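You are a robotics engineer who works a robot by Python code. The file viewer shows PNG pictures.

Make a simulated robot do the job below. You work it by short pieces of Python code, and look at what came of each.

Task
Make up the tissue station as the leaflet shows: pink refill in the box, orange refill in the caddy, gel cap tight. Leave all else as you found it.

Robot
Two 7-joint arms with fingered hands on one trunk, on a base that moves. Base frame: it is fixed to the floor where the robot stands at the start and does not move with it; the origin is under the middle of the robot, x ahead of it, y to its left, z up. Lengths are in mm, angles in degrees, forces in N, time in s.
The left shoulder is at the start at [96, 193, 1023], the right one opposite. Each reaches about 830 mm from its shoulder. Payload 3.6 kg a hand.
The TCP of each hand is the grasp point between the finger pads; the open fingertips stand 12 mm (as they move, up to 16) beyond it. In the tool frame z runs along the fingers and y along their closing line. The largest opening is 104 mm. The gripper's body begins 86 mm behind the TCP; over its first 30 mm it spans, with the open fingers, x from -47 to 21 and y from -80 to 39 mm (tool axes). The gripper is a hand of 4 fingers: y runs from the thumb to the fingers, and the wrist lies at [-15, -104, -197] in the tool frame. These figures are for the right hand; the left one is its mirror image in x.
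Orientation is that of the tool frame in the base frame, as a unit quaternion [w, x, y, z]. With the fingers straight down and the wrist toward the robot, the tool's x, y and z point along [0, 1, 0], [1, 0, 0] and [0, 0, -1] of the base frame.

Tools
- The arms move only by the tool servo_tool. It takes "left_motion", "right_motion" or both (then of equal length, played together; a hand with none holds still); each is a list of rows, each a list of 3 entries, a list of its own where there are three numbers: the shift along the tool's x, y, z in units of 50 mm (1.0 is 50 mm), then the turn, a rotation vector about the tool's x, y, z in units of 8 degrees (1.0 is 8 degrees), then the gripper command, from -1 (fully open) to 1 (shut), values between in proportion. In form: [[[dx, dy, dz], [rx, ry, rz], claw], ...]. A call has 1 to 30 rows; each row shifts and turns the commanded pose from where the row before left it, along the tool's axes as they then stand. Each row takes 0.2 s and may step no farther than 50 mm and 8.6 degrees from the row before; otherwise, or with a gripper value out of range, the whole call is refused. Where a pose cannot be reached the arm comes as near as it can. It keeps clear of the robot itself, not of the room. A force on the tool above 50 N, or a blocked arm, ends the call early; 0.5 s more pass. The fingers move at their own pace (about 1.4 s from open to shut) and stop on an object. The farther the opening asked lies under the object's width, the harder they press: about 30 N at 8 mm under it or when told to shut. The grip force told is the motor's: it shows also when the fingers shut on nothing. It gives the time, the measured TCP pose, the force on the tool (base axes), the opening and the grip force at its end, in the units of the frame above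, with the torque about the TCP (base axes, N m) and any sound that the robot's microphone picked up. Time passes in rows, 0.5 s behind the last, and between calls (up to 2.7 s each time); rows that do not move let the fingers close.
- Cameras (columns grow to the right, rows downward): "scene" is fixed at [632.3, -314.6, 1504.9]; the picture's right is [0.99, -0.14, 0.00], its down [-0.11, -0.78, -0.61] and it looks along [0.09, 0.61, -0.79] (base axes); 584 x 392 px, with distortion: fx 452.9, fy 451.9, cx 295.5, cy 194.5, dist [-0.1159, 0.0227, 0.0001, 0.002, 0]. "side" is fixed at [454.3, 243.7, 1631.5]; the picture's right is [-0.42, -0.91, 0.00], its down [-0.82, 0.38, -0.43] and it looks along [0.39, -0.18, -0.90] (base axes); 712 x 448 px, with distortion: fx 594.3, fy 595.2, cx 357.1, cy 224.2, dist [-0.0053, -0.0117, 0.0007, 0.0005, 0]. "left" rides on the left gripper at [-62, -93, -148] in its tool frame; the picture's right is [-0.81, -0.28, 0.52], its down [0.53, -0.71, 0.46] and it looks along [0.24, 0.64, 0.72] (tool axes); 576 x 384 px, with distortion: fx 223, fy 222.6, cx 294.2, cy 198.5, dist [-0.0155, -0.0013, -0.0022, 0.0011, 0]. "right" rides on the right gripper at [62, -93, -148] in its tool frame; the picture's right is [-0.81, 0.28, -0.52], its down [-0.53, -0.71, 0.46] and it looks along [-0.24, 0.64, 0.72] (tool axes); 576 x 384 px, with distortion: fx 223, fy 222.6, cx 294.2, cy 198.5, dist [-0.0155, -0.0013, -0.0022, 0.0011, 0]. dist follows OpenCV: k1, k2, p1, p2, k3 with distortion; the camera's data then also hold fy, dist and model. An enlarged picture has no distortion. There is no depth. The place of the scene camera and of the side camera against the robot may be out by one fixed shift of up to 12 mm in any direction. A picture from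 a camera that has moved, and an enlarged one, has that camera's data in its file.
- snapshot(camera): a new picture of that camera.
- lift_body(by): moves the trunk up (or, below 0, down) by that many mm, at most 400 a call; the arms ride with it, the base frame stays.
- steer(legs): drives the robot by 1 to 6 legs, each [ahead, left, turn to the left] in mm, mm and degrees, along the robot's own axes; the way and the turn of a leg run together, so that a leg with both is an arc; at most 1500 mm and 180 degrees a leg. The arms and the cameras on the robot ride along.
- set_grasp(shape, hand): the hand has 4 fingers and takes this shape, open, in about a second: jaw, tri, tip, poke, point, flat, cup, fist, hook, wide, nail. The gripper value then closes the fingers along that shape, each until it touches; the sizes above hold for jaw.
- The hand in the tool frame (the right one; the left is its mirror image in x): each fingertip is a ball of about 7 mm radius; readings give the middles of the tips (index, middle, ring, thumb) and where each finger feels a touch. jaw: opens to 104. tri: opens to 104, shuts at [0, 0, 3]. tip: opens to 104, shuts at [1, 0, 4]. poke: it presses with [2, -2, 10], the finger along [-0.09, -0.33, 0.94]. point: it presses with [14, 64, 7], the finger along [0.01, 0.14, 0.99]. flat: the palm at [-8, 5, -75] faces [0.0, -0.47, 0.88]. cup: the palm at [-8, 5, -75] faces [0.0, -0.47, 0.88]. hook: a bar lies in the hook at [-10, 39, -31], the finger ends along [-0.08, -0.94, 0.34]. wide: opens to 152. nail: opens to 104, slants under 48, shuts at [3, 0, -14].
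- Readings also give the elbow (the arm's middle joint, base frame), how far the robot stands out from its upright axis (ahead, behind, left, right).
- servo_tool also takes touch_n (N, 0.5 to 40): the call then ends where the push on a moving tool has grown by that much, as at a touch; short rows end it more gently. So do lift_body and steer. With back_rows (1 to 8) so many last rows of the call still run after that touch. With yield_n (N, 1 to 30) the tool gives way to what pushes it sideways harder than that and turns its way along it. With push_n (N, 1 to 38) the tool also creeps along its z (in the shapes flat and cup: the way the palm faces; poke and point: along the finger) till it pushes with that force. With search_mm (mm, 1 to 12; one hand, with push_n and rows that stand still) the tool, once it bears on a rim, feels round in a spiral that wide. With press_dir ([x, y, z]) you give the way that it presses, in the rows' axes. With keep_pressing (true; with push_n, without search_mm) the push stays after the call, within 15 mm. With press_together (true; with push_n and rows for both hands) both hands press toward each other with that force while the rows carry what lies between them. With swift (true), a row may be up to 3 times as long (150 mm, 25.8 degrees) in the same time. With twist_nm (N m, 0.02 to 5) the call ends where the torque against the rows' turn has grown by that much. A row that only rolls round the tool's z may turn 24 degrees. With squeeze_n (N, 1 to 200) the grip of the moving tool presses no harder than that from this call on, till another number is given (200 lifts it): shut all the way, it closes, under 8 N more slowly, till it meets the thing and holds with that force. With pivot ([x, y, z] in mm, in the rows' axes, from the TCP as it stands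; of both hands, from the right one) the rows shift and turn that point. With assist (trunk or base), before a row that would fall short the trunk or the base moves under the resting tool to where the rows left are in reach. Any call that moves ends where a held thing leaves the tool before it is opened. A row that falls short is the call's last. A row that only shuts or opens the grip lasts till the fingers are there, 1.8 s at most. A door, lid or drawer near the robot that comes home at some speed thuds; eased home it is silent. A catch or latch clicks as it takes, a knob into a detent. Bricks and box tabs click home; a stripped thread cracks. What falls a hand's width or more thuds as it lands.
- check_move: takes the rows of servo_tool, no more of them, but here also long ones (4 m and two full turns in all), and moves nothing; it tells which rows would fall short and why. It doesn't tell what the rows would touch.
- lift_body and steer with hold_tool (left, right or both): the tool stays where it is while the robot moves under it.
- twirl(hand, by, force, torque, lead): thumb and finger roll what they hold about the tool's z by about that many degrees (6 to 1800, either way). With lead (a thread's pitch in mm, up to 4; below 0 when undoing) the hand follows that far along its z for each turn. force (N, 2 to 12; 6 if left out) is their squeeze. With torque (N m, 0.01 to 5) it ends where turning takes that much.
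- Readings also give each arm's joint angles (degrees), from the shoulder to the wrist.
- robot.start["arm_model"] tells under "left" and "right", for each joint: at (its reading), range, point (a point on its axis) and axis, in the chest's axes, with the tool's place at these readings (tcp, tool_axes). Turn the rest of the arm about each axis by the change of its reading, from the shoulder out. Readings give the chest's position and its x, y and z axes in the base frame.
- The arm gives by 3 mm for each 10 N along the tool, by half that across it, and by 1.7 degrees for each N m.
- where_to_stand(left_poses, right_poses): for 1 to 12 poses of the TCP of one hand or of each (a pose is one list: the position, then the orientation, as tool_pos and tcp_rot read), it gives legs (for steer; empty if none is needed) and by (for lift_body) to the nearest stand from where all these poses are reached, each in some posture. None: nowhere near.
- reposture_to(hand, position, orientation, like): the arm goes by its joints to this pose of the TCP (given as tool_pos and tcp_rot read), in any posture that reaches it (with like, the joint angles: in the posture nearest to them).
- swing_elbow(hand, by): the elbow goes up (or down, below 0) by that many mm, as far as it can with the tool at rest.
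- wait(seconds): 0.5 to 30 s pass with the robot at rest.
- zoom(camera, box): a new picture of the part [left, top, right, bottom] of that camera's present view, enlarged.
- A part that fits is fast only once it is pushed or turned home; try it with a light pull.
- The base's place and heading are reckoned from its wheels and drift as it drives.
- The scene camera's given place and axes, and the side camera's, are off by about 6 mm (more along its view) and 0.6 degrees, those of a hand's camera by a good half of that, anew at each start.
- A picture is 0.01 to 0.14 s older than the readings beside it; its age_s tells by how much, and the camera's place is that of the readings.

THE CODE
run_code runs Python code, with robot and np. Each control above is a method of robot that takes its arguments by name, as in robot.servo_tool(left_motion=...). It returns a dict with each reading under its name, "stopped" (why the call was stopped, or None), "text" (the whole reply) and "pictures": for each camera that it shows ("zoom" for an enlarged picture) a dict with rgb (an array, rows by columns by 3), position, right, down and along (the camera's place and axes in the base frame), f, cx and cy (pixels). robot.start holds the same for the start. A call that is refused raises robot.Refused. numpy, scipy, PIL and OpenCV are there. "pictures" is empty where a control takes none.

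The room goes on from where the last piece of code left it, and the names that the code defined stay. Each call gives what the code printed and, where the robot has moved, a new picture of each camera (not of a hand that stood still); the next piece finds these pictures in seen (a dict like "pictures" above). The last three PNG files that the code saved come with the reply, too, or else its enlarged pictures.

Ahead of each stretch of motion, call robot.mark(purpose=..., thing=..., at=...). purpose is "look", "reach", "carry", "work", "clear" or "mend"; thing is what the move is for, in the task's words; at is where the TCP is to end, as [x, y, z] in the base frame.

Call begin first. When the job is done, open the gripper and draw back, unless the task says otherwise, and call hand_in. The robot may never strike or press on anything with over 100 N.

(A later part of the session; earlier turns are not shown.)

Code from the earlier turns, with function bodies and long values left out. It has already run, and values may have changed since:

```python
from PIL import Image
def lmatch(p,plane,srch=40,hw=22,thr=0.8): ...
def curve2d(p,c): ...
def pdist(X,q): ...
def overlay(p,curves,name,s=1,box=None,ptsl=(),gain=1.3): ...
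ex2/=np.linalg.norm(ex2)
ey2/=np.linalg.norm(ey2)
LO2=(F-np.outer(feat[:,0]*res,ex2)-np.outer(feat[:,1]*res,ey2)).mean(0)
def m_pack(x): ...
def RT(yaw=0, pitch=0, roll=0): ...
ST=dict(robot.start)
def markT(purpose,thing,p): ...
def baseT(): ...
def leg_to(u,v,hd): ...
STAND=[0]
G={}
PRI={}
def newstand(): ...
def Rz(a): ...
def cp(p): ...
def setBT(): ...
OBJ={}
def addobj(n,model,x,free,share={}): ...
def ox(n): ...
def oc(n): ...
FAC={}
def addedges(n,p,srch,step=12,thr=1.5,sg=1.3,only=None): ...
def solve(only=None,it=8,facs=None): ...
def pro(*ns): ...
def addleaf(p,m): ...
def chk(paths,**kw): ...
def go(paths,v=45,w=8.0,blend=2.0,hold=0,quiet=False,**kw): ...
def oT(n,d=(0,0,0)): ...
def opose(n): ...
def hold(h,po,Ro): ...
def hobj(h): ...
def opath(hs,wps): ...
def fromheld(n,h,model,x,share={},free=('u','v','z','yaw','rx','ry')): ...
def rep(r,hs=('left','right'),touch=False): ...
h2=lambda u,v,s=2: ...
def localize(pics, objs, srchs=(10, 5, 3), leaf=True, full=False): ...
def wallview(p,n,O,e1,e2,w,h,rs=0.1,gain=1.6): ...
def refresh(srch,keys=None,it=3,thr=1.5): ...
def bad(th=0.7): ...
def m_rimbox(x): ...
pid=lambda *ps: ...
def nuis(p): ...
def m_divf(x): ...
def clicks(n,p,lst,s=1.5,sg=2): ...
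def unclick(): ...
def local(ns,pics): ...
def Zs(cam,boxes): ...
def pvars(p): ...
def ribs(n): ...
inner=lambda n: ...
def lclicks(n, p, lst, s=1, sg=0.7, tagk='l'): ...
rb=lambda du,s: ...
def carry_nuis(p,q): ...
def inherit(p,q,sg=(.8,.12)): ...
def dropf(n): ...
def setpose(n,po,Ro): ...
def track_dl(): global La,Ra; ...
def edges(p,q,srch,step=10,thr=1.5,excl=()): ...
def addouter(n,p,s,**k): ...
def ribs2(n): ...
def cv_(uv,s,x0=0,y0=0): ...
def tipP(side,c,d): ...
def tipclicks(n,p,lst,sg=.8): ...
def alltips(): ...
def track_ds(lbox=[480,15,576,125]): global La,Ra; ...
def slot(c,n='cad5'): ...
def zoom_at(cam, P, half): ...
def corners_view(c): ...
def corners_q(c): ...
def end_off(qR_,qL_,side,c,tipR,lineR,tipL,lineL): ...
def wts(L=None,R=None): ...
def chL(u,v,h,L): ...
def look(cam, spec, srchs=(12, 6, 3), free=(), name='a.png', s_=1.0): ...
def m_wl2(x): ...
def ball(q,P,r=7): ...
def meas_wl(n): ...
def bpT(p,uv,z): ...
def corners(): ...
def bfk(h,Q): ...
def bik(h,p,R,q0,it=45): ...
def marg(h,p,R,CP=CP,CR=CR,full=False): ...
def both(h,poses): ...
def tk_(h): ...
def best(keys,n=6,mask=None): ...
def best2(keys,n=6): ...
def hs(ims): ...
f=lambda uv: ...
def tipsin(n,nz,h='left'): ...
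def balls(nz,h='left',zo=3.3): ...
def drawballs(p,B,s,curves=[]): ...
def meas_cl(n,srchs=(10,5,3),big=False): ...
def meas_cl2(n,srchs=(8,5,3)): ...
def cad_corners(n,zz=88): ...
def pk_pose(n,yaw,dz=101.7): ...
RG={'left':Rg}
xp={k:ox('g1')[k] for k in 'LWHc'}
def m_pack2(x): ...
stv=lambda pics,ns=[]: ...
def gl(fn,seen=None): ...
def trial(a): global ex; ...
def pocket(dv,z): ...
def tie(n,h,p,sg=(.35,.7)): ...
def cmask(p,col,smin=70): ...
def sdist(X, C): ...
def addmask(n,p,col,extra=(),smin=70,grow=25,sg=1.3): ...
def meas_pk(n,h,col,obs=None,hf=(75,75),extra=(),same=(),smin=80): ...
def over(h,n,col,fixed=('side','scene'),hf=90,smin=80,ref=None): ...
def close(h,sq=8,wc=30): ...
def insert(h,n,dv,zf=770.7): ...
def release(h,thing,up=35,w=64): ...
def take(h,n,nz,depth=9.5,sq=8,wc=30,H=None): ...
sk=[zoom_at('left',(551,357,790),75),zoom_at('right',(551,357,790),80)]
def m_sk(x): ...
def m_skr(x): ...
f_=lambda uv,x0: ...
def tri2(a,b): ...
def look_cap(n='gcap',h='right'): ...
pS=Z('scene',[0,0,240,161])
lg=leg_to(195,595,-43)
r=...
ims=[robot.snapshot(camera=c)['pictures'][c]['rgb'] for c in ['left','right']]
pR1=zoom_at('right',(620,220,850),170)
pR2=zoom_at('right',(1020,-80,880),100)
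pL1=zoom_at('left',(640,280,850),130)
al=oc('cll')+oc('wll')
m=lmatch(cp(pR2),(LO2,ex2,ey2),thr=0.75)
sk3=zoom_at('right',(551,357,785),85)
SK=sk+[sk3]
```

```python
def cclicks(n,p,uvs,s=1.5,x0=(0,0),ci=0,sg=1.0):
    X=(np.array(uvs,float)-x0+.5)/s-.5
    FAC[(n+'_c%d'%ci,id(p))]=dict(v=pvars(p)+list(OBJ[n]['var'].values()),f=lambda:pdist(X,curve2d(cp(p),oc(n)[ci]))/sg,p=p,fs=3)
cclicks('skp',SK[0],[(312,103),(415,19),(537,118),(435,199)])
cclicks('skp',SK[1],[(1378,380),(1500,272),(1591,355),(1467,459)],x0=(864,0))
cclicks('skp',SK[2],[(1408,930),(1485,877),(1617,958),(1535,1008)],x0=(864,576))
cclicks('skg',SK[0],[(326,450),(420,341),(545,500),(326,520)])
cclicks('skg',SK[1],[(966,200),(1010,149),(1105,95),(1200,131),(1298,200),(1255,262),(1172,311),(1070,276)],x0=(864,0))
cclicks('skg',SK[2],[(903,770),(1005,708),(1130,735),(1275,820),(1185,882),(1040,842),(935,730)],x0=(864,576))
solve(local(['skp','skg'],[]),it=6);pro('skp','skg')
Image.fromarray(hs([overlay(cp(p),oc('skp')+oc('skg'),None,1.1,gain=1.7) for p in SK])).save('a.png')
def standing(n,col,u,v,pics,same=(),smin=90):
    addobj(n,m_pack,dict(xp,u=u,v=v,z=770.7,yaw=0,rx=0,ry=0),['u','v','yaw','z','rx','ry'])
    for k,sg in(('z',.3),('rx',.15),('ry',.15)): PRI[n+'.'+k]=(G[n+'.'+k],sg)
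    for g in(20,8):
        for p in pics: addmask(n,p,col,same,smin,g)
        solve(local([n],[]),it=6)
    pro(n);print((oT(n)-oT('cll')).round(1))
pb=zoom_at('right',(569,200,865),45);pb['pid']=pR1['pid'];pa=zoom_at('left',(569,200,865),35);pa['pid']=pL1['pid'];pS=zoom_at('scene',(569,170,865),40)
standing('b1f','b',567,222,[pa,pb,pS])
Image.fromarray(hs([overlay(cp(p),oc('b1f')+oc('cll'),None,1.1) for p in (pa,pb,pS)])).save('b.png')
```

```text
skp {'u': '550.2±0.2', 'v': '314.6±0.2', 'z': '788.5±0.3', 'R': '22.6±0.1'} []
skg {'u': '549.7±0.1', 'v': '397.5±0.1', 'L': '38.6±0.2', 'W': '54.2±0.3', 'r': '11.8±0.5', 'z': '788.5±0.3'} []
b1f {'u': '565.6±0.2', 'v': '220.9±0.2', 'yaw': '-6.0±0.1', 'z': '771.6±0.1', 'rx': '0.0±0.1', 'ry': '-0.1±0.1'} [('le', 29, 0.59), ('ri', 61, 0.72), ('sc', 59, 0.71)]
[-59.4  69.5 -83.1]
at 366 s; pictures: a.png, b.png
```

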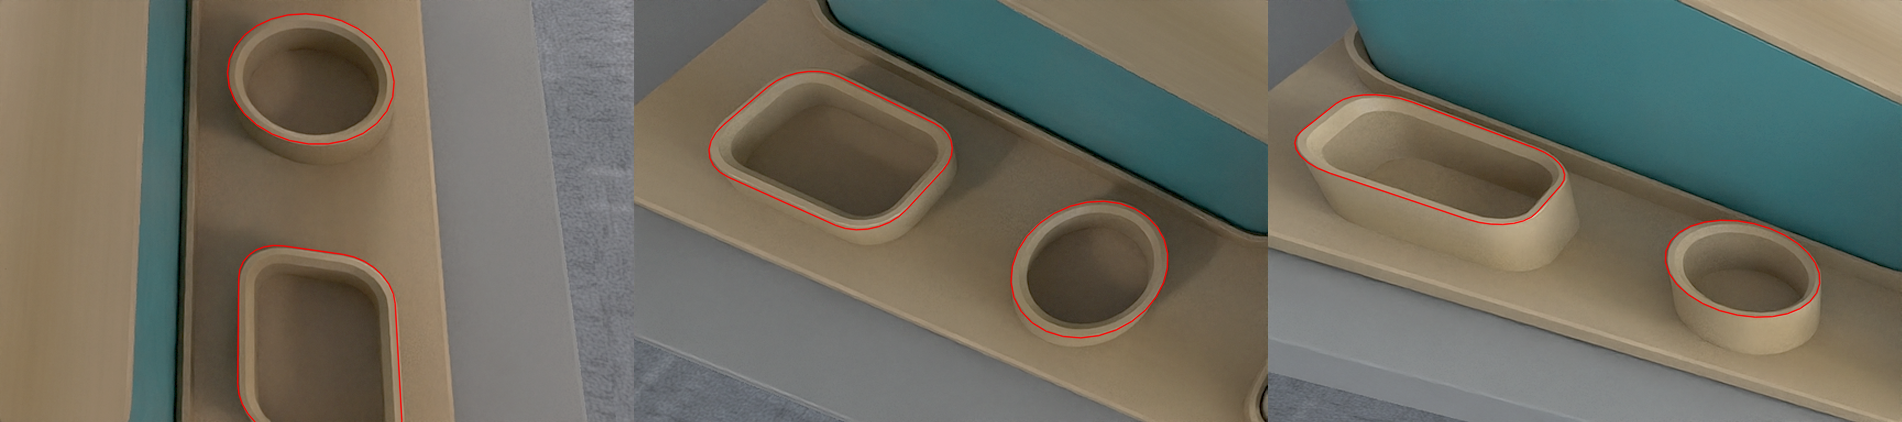

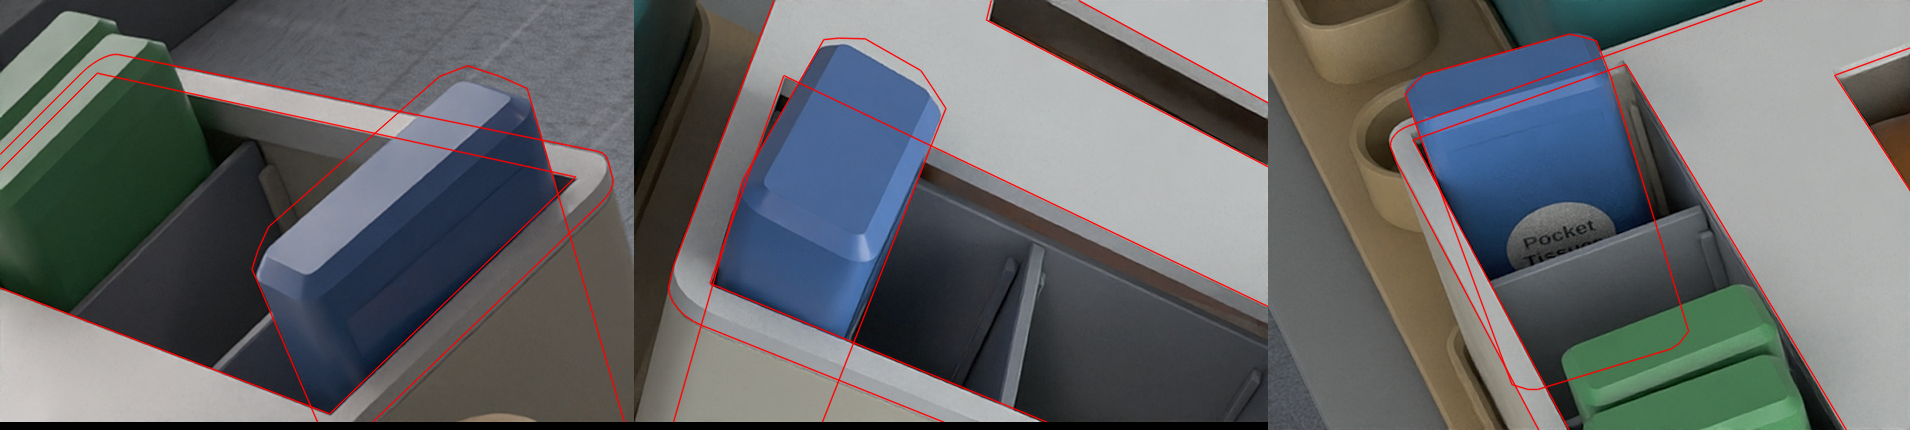

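```python
def standing(n,col,u,v,pics,same=(),smin=90):
    addobj(n,m_pack,dict(xp,u=u,v=v,z=770.7,yaw=0,rx=0,ry=0),['u','v','yaw'])
    OBJ[n]['var'].pop('z');PRI[n+'.yaw']=(0,1.)
    for g in(9,5):
        for p in pics: addmask(n,p,col,same,smin,g)
        solve(local([n],[]),it=6)
    pro(n);print((oT(n)-oT('cll')).round(1))
standing('b1g','b',567,222.5,[pa,pb,pS])
Image.fromarray(hs([overlay(cp(p),oc('b1g')+oc('cll'),None,1.1) for p in (pa,pb,pS)])).save('a.png')
pg,Rg=pk_pose('b2',ox('b2')['yaw']-180);RG['left']=Rg;markT('reach','blue pocket pack',pg)
wp={'left':[((900,640,930),RT(-90),66,45),(pg+[-5,-15,45],Rg,66,35),(pg+[0,0,25],Rg,66,18)],
    'right':[((455,20,890),RT(-20),None),((515,-25,850),RT(-20),None),((522,-30,840),RT(-20),None)]}
rc=chk(wp)
if 'every row is in reach' in rc['text']: r=go(wp,blend=2)
```

```text
b1g {'u': '565.8±0.1', 'v': '221.6±0.1', 'yaw': '-3.3±0.2'} [('le', 28, 0.64), ('ri', 30, 0.53), ('sc', 55, 0.44)]
[-59.1  70.3 -84. ]
11 rows; every row is in reach
left fingertips at the last pose, as now bent (base frame): [[599.0, 1002.0, 880.0], [615.0, 1011.0, 879.0], [607.0, 1059.0, 939.0], [569.0, 1076.0, 880.0]]
right fingertips at the last pose, as now bent (base frame): [[522.0, 183.0, 834.0], [502.0, 174.0, 896.0], [502.0, 157.0, 904.0], [486.0, 181.0, 835.0]]
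t 368.3 stopped: None
  left [937.9 725.2 884.2] ypr [-84.7   0.2  -0.1] F [-0.1  0.   0.4] M [-0.01 -0.02 -0.02] w 66.7 g 0.0 q [79, 73, -26, 44, 103, -88, -77]
  right [523.3 -30.2 839.3] ypr [-19.9  -0.    0. ] F [-0.5 -0.2 -0.4] M [-0.    0.02 -0.01] w 21.7 g 6.9 q [92, 40, -52, 72, 64, -62, -1]
at 368 s; pictures: scene, right, left, side, a.png
```

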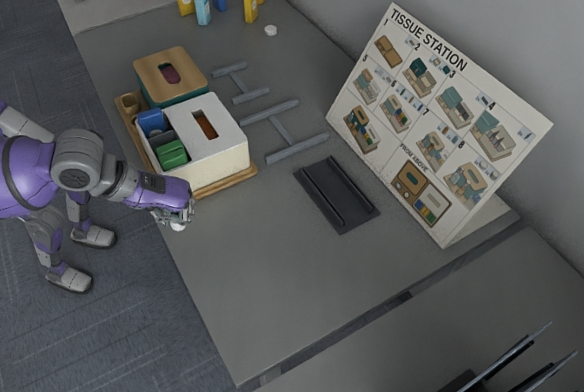

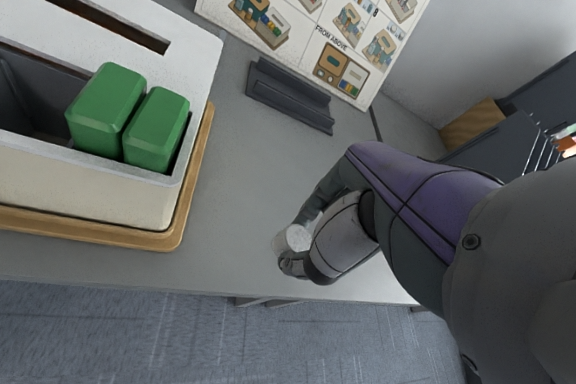

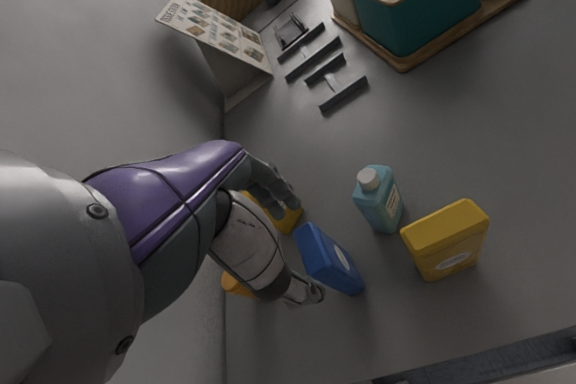

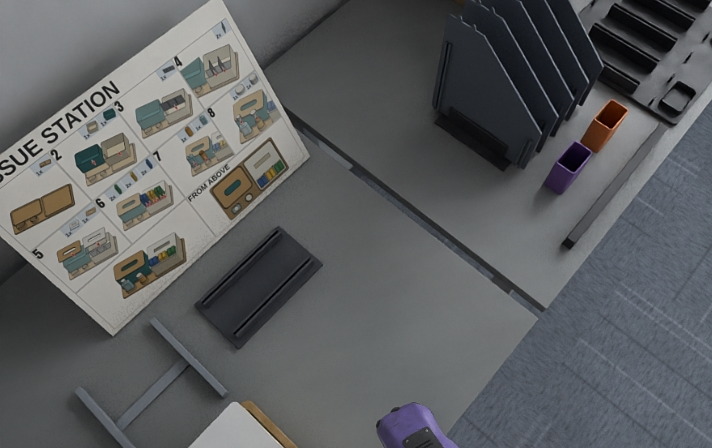

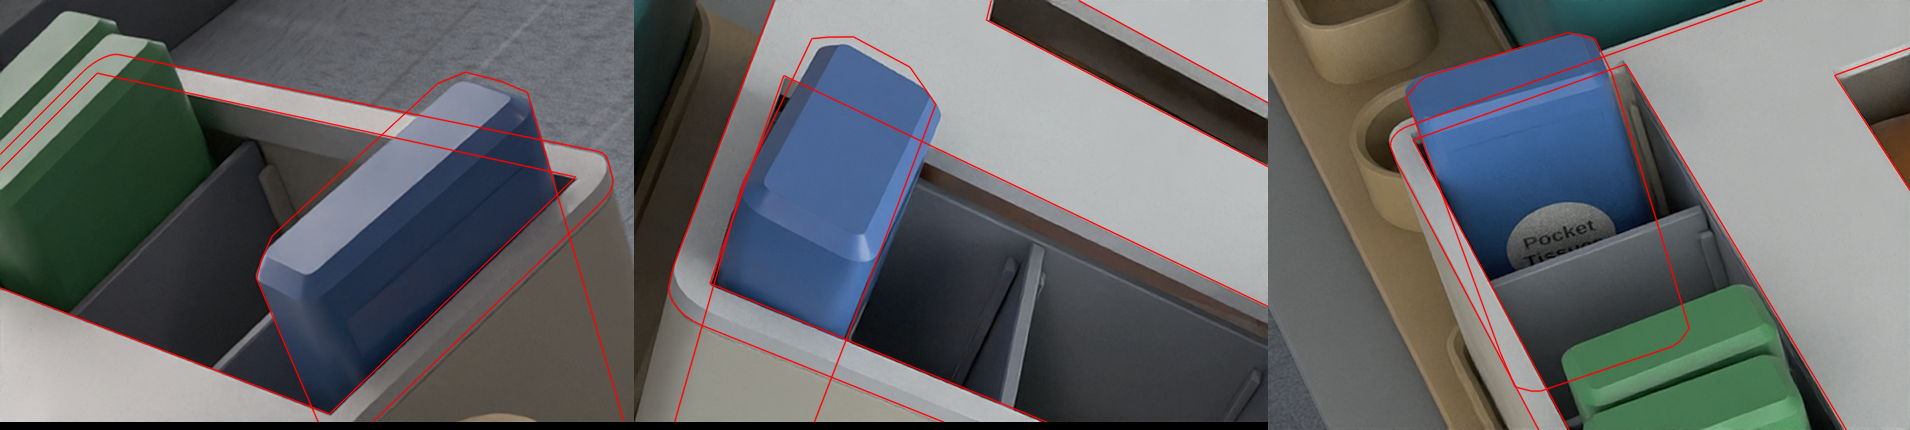

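```python
pa=zoom_at('left',oT('b2',(0,0,60)),80);pa2=zoom_at('left',oT('gel',(0,0,50)),45);pa3=zoom_at('left',oT('y2',(0,0,55)),75)
for p in(pa2,pa3): p['pid']=pa['pid']
for g in(30,14,6):
    addmask('b2',pa,'b',(),90,g);addmask('y2',pa3,'y',(),120,g);addedges('gel',pa2,max(3,g//3));solve(local([] if g>10 else ['b2','y2','gel'],[pa]),it=4)
nz=nuis(pa);pro('b2','y2','gel');print(nz.round(1),tipsin('b2',nz))
Image.fromarray(hs([drawballs(p,balls(nz),1.1,oc('b2')+oc('gel')+oc('y2')) for p in(pa,pa2,pa3)])).save('b.png')
```

```text
b2 {'u': '938.4±0.1', 'v': '726.6±0.2', 'yaw': '95.7±0.3', 'H': '105.2±0.1', 'z': '757.6±1.9'} [('sc', 25, 0.88), ('ri', 45, 0.87), ('le', 72, 0.54)]
y2 {'u': '841.0±0.1', 'v': '754.8±0.2', 'yaw': '1.7±0.2', 'H': '105.2±0.1', 'z': '757.6±1.9'} [('sc', 29, 0.66), ('le', 48, 0.85), ('le', 21, 0.67), ('le', 100, 0.86)]
gel {'u': '866.4±0.1', 'v': '680.3±0.1', 'yaw': '47.6±0.3', 'L': '45.6±0.2', 'W': '29.5±0.2', 'H': '83.2±0.2', 'R': '9.5±0.1', 'Hn': '12.8±0.3', 'z': '757.6±1.9'} [('sc', 44, 0.75), ('ri', 47, 0.83), ('le', 22, 0.77), ('le', 43, 0.88), ('le', 31, 0.9), ('le', 78, 0.78)]
[0.9 2.2 0.4] [array([-39.4,   8.8, 120.4]), array([-39.6,  -9.5, 119.5]), array([  7.3, -25.2, 180.1]), array([ 42.1,  -1.4, 120.9])]
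at 368 s; pictures: b.png
```

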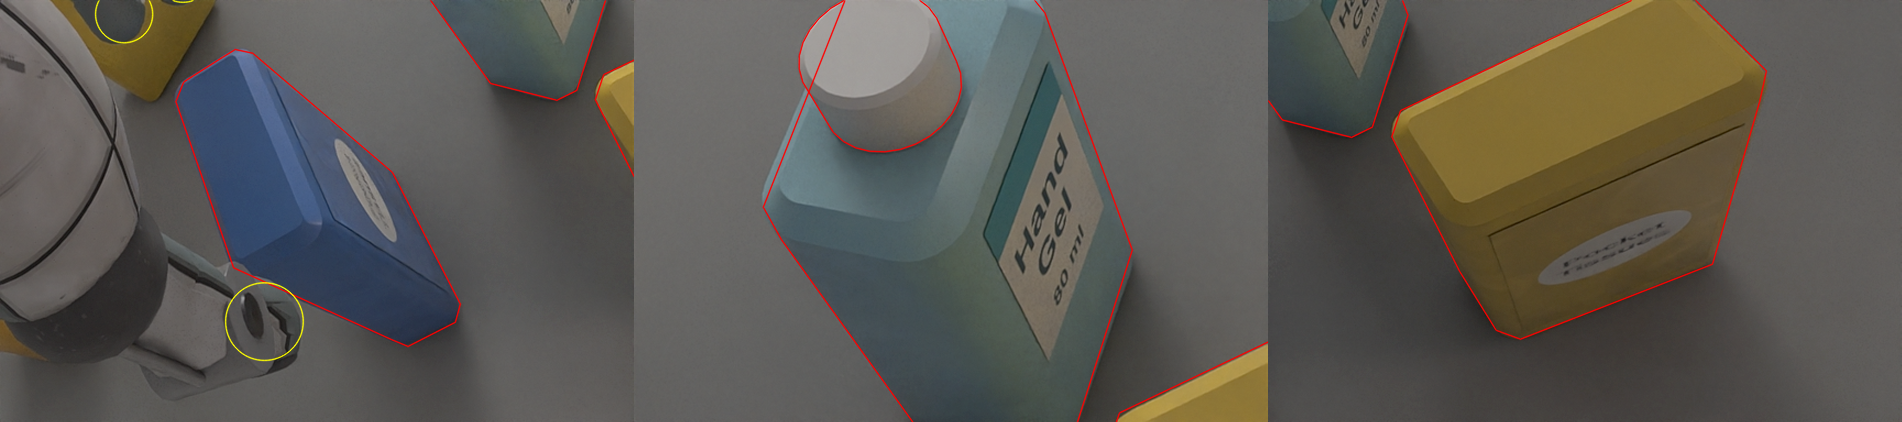

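```python
ok=take('left','b2',nz)
def meas_pk1(n,col,same=(),extra=(),smin=90,h='left'):
    fromheld(n,h,m_pack,xp);c=oT(n,(0,0,40))
    pa=zoom_at(h,c,75);pa2=zoom_at(h,oT('cll',(0,-10,0)),230);pa2['pid']=pa['pid']
    pb=zoom_at('scene',c,48);pb2=zoom_at('scene',oT('cll',(-10,0,0)),70)
    for s in (10,5,3): addedges('cll',pa2,s);solve(local([],[pa]),it=3)
    tie(n,h,pa,(.7,1))
    for g in (45,20,8):
        for p in(pa,pb): addmask(n,p,col,same,smin,g)
        solve(local([n],[] if g>10 else [pa]),it=8)
    pro(n);print(nuis(pa).round(1),'bottom in lid frame',(opose('cll')[1].T@(oT(n)-oT('cll'))).round(1),'thumb',tipsin(n,nuis(pa),h)[3])
    al=oc(n)+oc('cll')+sum([oc(e) for e in extra],[])
    Image.fromarray(np.vstack([hs([overlay(cp(p),al,None,1.3,ptsl=[FAC[(n,id(p))]['X']] if (n,id(p)) in FAC else [])[:490,:748] for p in ps_]) for ps_ in[(pa,pb),(pa2,pb2)]])).save('a.png');return pa,pb
if ok and 42<ST['left_width']<55:
    o0,R_=hobj('left');markT('carry','blue pocket pack',(569,196,872))
    wp=opath(['left'],[(o0+[0,0,12],R_,None,8),(o0+[0,-8,105],Rz(-82),None,28),((880,640,886),Rz(-70),None,45),((690,380,892),Rz(-28),None,45),((585,215,893),Rz(0),None,45),(pocket(44.2,888),Rz(0),None,15)])
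    rc=chk(wp)
    if 'every row is in reach' in rc['text']:
        r=go(wp,blend=2,hold=1,quiet=True);rep(r,['left'],touch=True)
        pa,pb=meas_pk1('b2i','b',same=['b1g'],extra=['b1g'],smin=100)
```

```text
t 371.0 stopped: None
  left [937.  725.1 857.7] ypr [-84.4  -0.3   0.2] F [ 0.1 -0.1  0. ] M [ 0.01 -0.04 -0.02] w 44.3 g 8.3 q [74, 73, -26, 45, 104, -84, -78]
  > left_touch: [[-9.5, 25.1, 4.3], [7.4, 24.1, 4.2], -, [0.0, -25.7, 3.4]]
  > right_touch: [[-0.1, 13.4, 4.9], -, -, [0.8, -14.0, 3.5]]
[[-8.9, 29.7, 3.8], [8.6, 27.9, 3.4], [24.8, -7.6, -59.7], [0.0, -31.8, 2.8]]
23 rows; every row is in reach
left fingertips at the last pose, as now bent (base frame): [[488.0, 411.0, 987.0], [479.0, 427.0, 987.0], [441.0, 428.0, 1051.0], [427.0, 395.0, 988.0]]
t 376.2 stopped: None
  left [568.4 195.2 991.3] ypr [ 0.  -0.6  0. ] F [-0.4  0.2 -0.3] M [ 0.   -0.04  0.  ] w 44.2 g 7.7 q [140, 2, -98, 82, 78, -104, 118]
  > left_touch: [[-9.3, 24.9, 3.6], [7.6, 23.3, 4.7], -, [0.3, -25.4, 3.6]]
  > right_touch: [[0.4, 13.7, 4.0], -, -, [0.6, -13.2, 3.0]]
b2i {'u': '565.6±0.2', 'v': '190.0±0.4', 'z': '890.5±0.4', 'yaw': '-2.5±0.5', 'rx': '-2.5±0.3', 'ry': '0.8±0.2'} [('le', 42, 0.67), ('sc', 81, 0.74)]
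[0.3 0.6 0.3] bottom in lid frame [-59.4  38.6  35.9] thumb [-30.3   0.5  94.9]
at 376 s; pictures: scene, left, side, a.png
```

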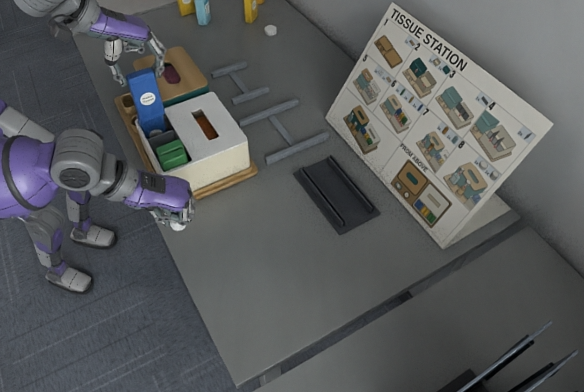

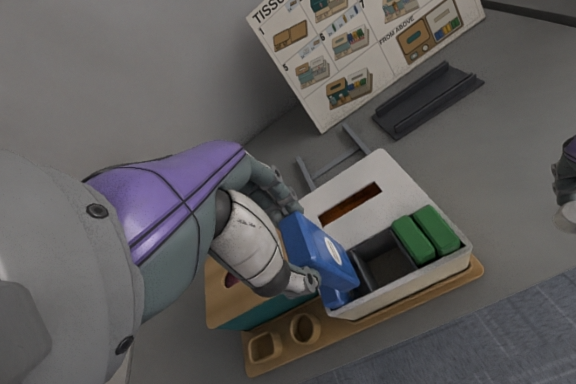

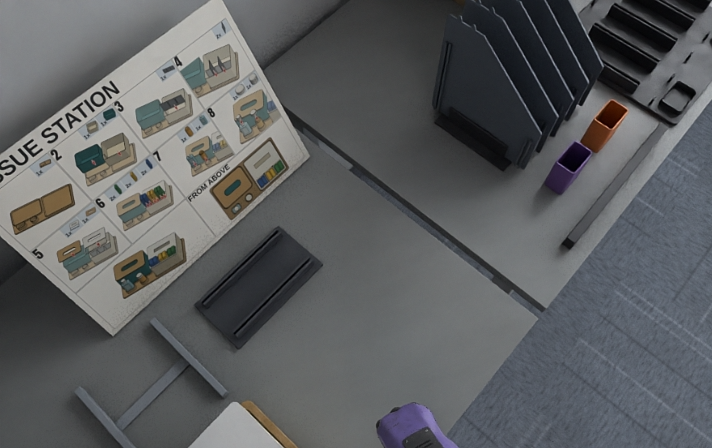

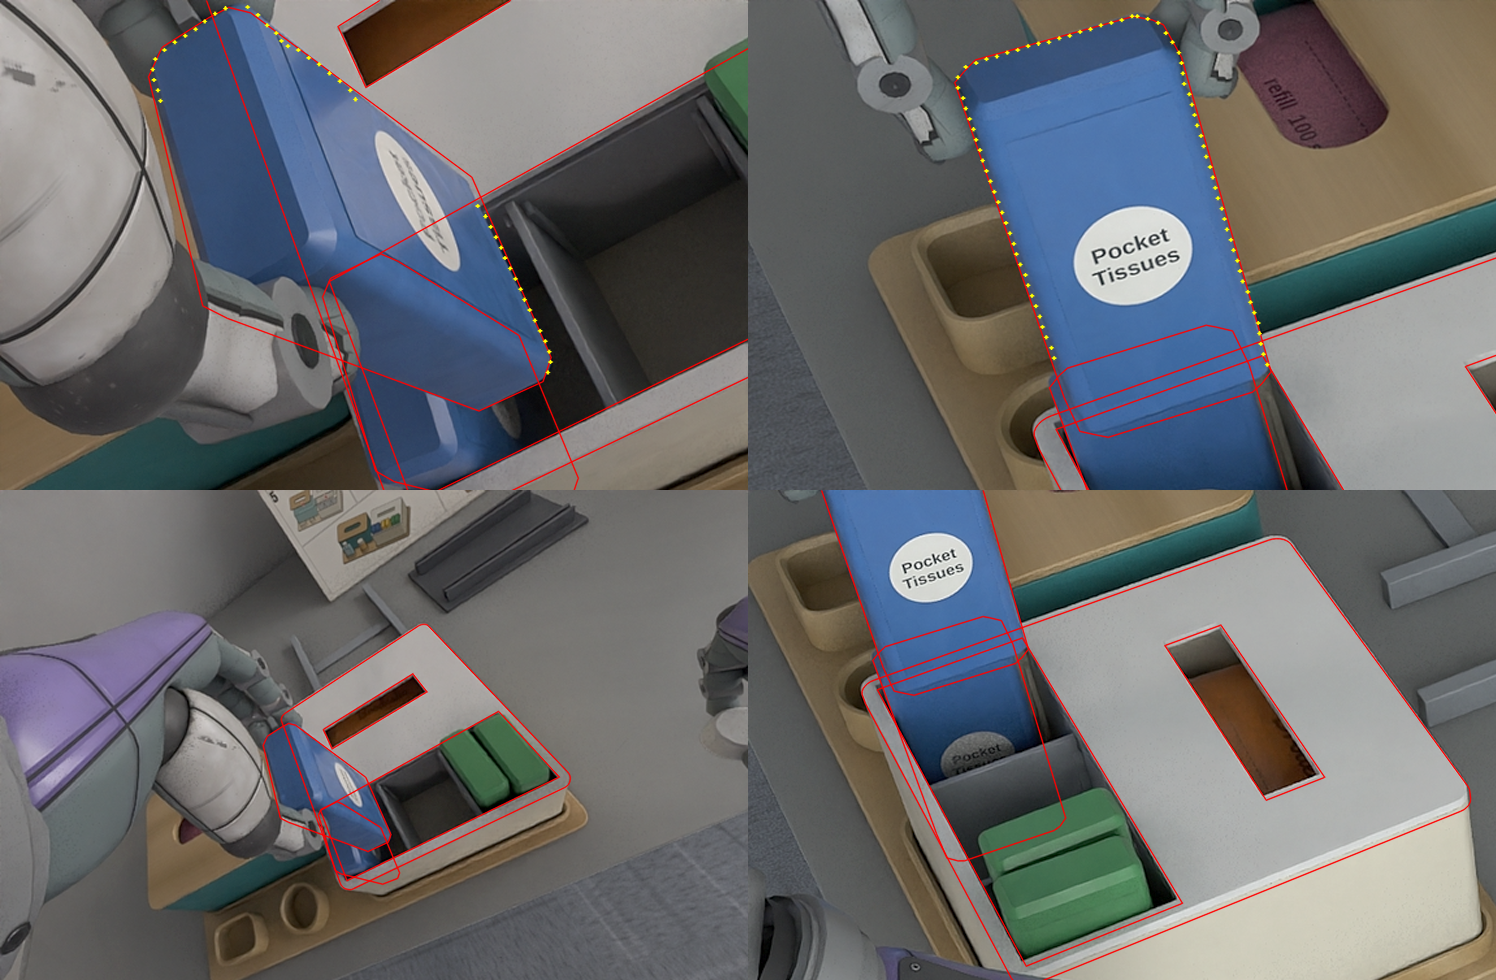

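```python
def insert(h,n,dv,zf=770.7,du=0):
    hold(h,*opose(n));Rl=opose('cll')[1];z0=ox(n)['z'];d=np.array([du,0,0])
    r=go(opath([h],[(pocket(dv,z0-5)+d,Rl,None,3),(pocket(dv,zf+4)+d,Rl,None,5),(pocket(dv,zf-1.5)+d,Rl,None,2.5)]),w=2,blend=0.5,quiet=True,touch_n=3)
    if not r.get('stopped'): rep(r,[h])
    ft=hobj(h)[0]-oT('cll')*[1,1,0];print('foot',ft.round(1));return ft
ft=insert('left','b2i',44.5,du=-0.5)
pa=zoom_at('left',oT('cll',(-50,40,10)),90);pS=zoom_at('scene',oT('cll',(-50,30,10)),40)
Image.fromarray(hs([overlay(cp(p),[],None,1.3) for p in(pa,pS)])).save('a.png')
```

```text
t 382.1 stopped: None
  left [570.1 197.4 871.9] ypr [2.8 0.4 2.6] F [ 1.6 -0.4  2.6] M [-0.06 -0.01 -0.04] w 44.8 g 8.4 q [131, -2, -109, 80, 74, -97, 126]
foot [-55.9  45.2 771. ]
at 382 s; pictures: scene, left, side, a.png
```

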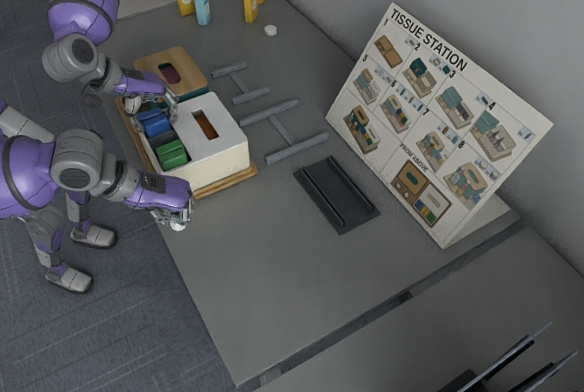

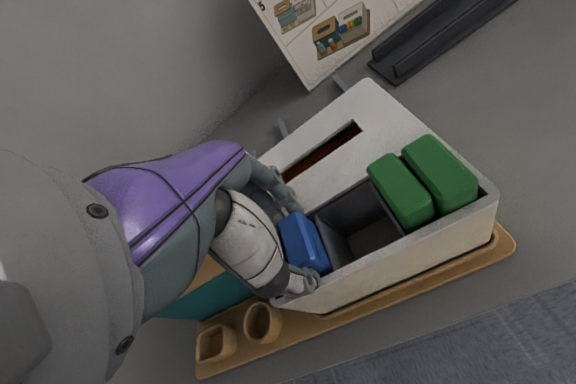

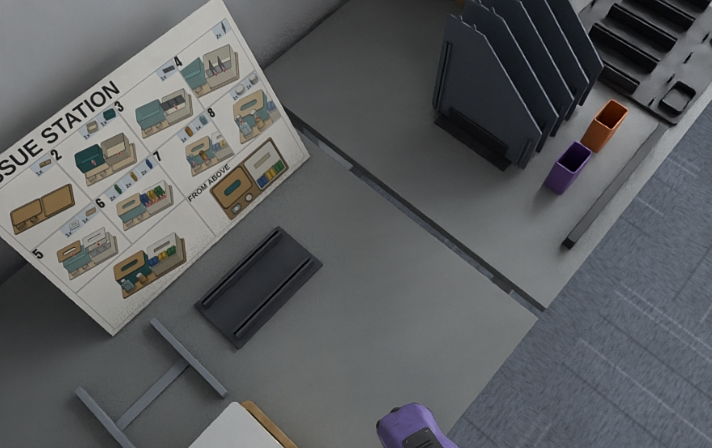

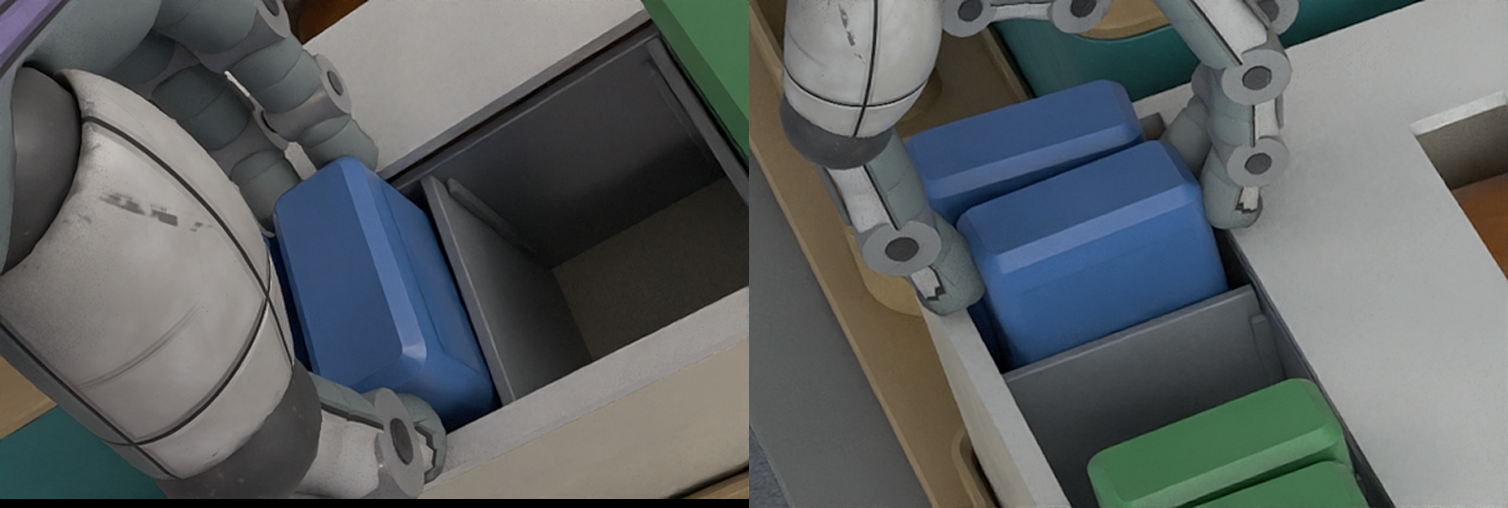

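```python
p0,R0_=release('left','blue pocket pack')
pg,Rg=pk_pose('y2',ox('y2')['yaw']);RG['left']=Rg;markT('reach','yellow pocket pack',pg)
wp={'left':[(p0+[0,0,36],R0_,None,15),((690,430,925),RT(0),None,45),(pg+[-25,-25,50],Rg,66,45),(pg+[-1,-1,25],Rg,66,18)]}
rc=chk(wp)
if 'every row is in reach' in rc['text']:
    r=go(wp,blend=1.5)
    pa=zoom_at('left',oT('y2',(0,0,60)),80);pa2=zoom_at('left',oT('gel',(0,0,50)),60);pa3=zoom_at('left',oT('y1',(0,0,55)),50)
    for p in(pa2,pa3): p['pid']=pa['pid']
    for g in(30,14,6):
        addmask('y2',pa,'y',(),120,g);addmask('y1',pa3,'y',(),120,g);addedges('gel',pa2,max(3,g//3));solve(local([] if g>10 else ['y1','y2','gel'],[pa]),it=4)
    nz=nuis(pa);pro('y1','y2','gel');print(nz.round(1),tipsin('y2',nz))
    Image.fromarray(hs([drawballs(p,balls(nz),1.1,oc('y1')+oc('gel')+oc('y2')) for p in(pa,pa2,pa3)])).save('b.png')
```

```text
20 rows; every row is in reach
left fingertips at the last pose, as now bent (base frame): [[528.0, 1037.0, 881.0], [521.0, 1053.0, 881.0], [472.0, 1049.0, 941.0], [453.0, 1012.0, 882.0]]
t 388.0 stopped: None
  left [843.4 752.8 886.3] ypr [ 1.7 -0.3 -0. ] F [-0.2 -0.   0.3] M [0. 0. 0.] w 65.0 g 0.2 q [146, 113, -112, 117, 53, -72, 54]
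y1 {'u': '996.3±0.2', 'v': '616.2±0.2', 'yaw': '39.5±0.2', 'H': '105.2±0.1', 'z': '757.6±1.9'} [('sc', 34, 0.94), ('ri', 30, 0.67), ('le', 19, 0.89), ('le', 108, 0.99)]
y2 {'u': '840.9±0.1', 'v': '754.8±0.0', 'yaw': '2.1±0.1', 'H': '105.2±0.1', 'z': '757.6±1.9'} [('sc', 29, 0.66), ('le', 48, 0.83), ('le', 21, 0.62), ('le', 100, 0.86), ('le', 77, 0.9)]
gel {'u': '866.4±0.0', 'v': '680.2±0.1', 'yaw': '47.4±0.2', 'L': '45.2±0.1', 'W': '29.7±0.1', 'H': '83.4±0.1', 'R': '9.6±0.0', 'Hn': '12.4±0.2', 'z': '757.6±1.9'} [('sc', 44, 0.73), ('ri', 47, 0.85), ('le', 22, 0.77), ('le', 43, 0.88), ('le', 31, 0.9), ('le', 78, 0.78), ('le', 103, 0.54)]
[2.1 0.2 0.4] [array([ 44.5, -12. , 121.7]), array([ 43.3,   6.5, 121.4]), array([ -2.1,  22.7, 181.6]), array([-36. ,  -1.8, 122.3])]
at 388 s; pictures: scene, left, side, b.png
```

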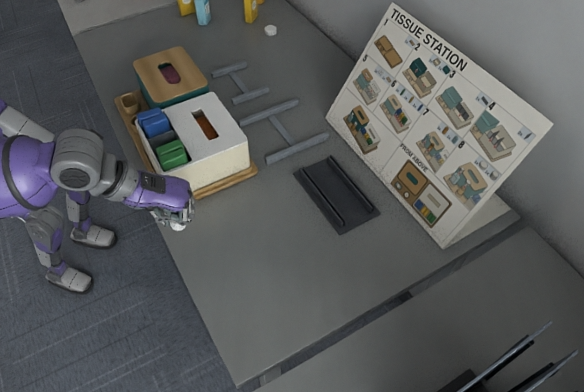

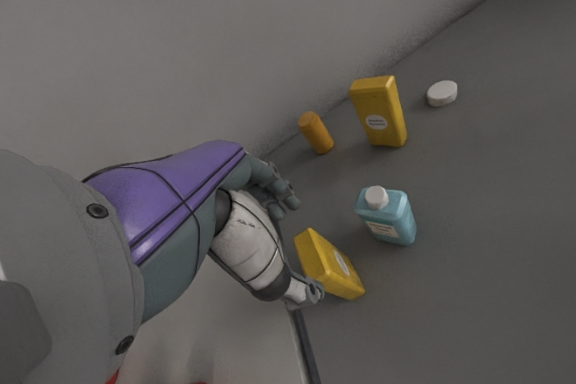

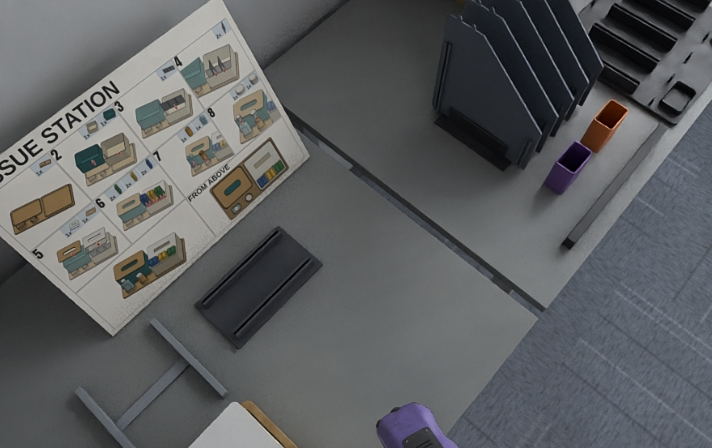

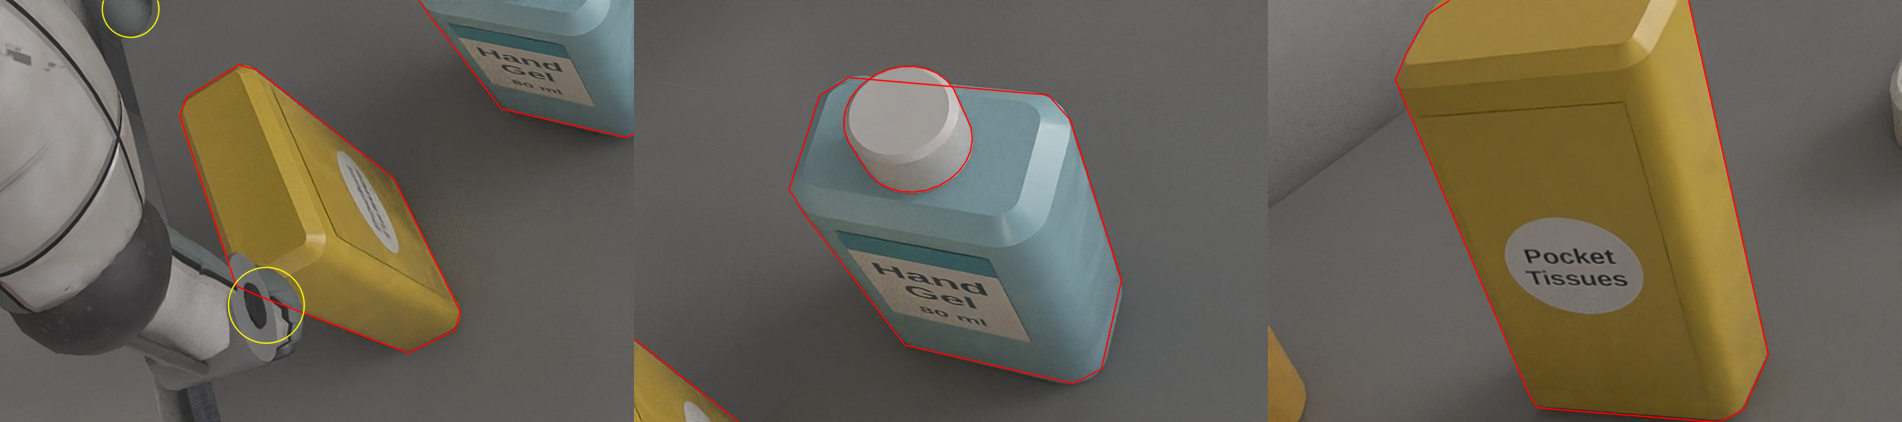

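```python
pk1=zoom_at('left',oT('pick',(0,0,35)),32);pc1=zoom_at('left',oT('pcap',(0,0,7)),28)
for p in(pk1,pc1): p['pid']=pa['pid']
Image.fromarray(hs([overlay(cp(p),oc('pick')+oc('pcap'),None,1.3,gain=1.6) for p in(pk1,pc1)])).save('b.png')
ok=take('left','y2',nz)
if ok and 42<ST['left_width']<55:
    o0,R_=hobj('left');markT('carry','yellow pocket pack',(569,165,872))
    wp=opath(['left'],[(o0+[0,0,12],R_,None,8),(o0+[-35,-5,95],R_,None,28),((750,620,886),Rz(0),None,45),((640,330,892),Rz(0),None,45),((578,190,893),Rz(0),None,45),(pocket(13.8,888),Rz(0),None,15)])
    rc=chk(wp)
    if 'every row is in reach' in rc['text']:
        r=go(wp,blend=2,hold=1,quiet=True);rep(r,['left'],touch=True)
        pa,pb=meas_pk1('y2i','y',smin=150)
```

```text
t 390.8 stopped: None
  left [836.5 755.9 860.4] ypr [ 1.7 -0.3 -0. ] F [-0.1  0.5  0.4] M [ 0.01 -0.    0.02] w 46.1 g 7.4 q [144, 114, -115, 118, 50, -68, 56]
  > left_touch: [[-7.0, 25.3, 3.8], [7.1, 23.4, 3.8], -, [0.5, -25.8, 3.4]]
  > right_touch: [[0.4, 12.5, 4.0], -, -, [0.6, -13.8, 2.8]]
[[-8.8, 29.8, 4.1], [8.6, 28.6, 3.5], [24.7, -6.4, -60.6], [-0.3, -30.7, 3.2]]
23 rows; every row is in reach
left fingertips at the last pose, as now bent (base frame): [[498.0, 384.0, 983.0], [490.0, 400.0, 983.0], [451.0, 401.0, 1048.0], [438.0, 369.0, 983.0]]
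t 395.8 stopped: None
  left [566.6 166.5 986. ] ypr [-0.8  0.1 -0.2] F [-0.6  0.4 -0.4] M [-0.04 -0.02  0.03] w 45.3 g 8.0 q [139, -3, -99, 74, 75, -102, 115]
  > left_touch: [[-8.0, 25.6, 3.7], [6.8, 24.9, 3.6], -, [-0.6, -26.0, 2.8]]
  > right_touch: [[0.2, 13.7, 3.3], -, -, [0.3, -13.5, 3.2]]
y2i {'u': '566.7±0.2', 'v': '161.7±0.3', 'z': '884.7±0.4', 'yaw': '-0.2±0.3', 'rx': '-1.6±0.2', 'ry': '-1.0±0.2'} [('le', 75, 0.75), ('sc', 101, 0.32)]
[-0.1 -1.   0.5] bottom in lid frame [-58.2  10.4  30. ] thumb [-29.4   1.1  95.8]
at 396 s; pictures: scene, left, side, b.png, a.png
```

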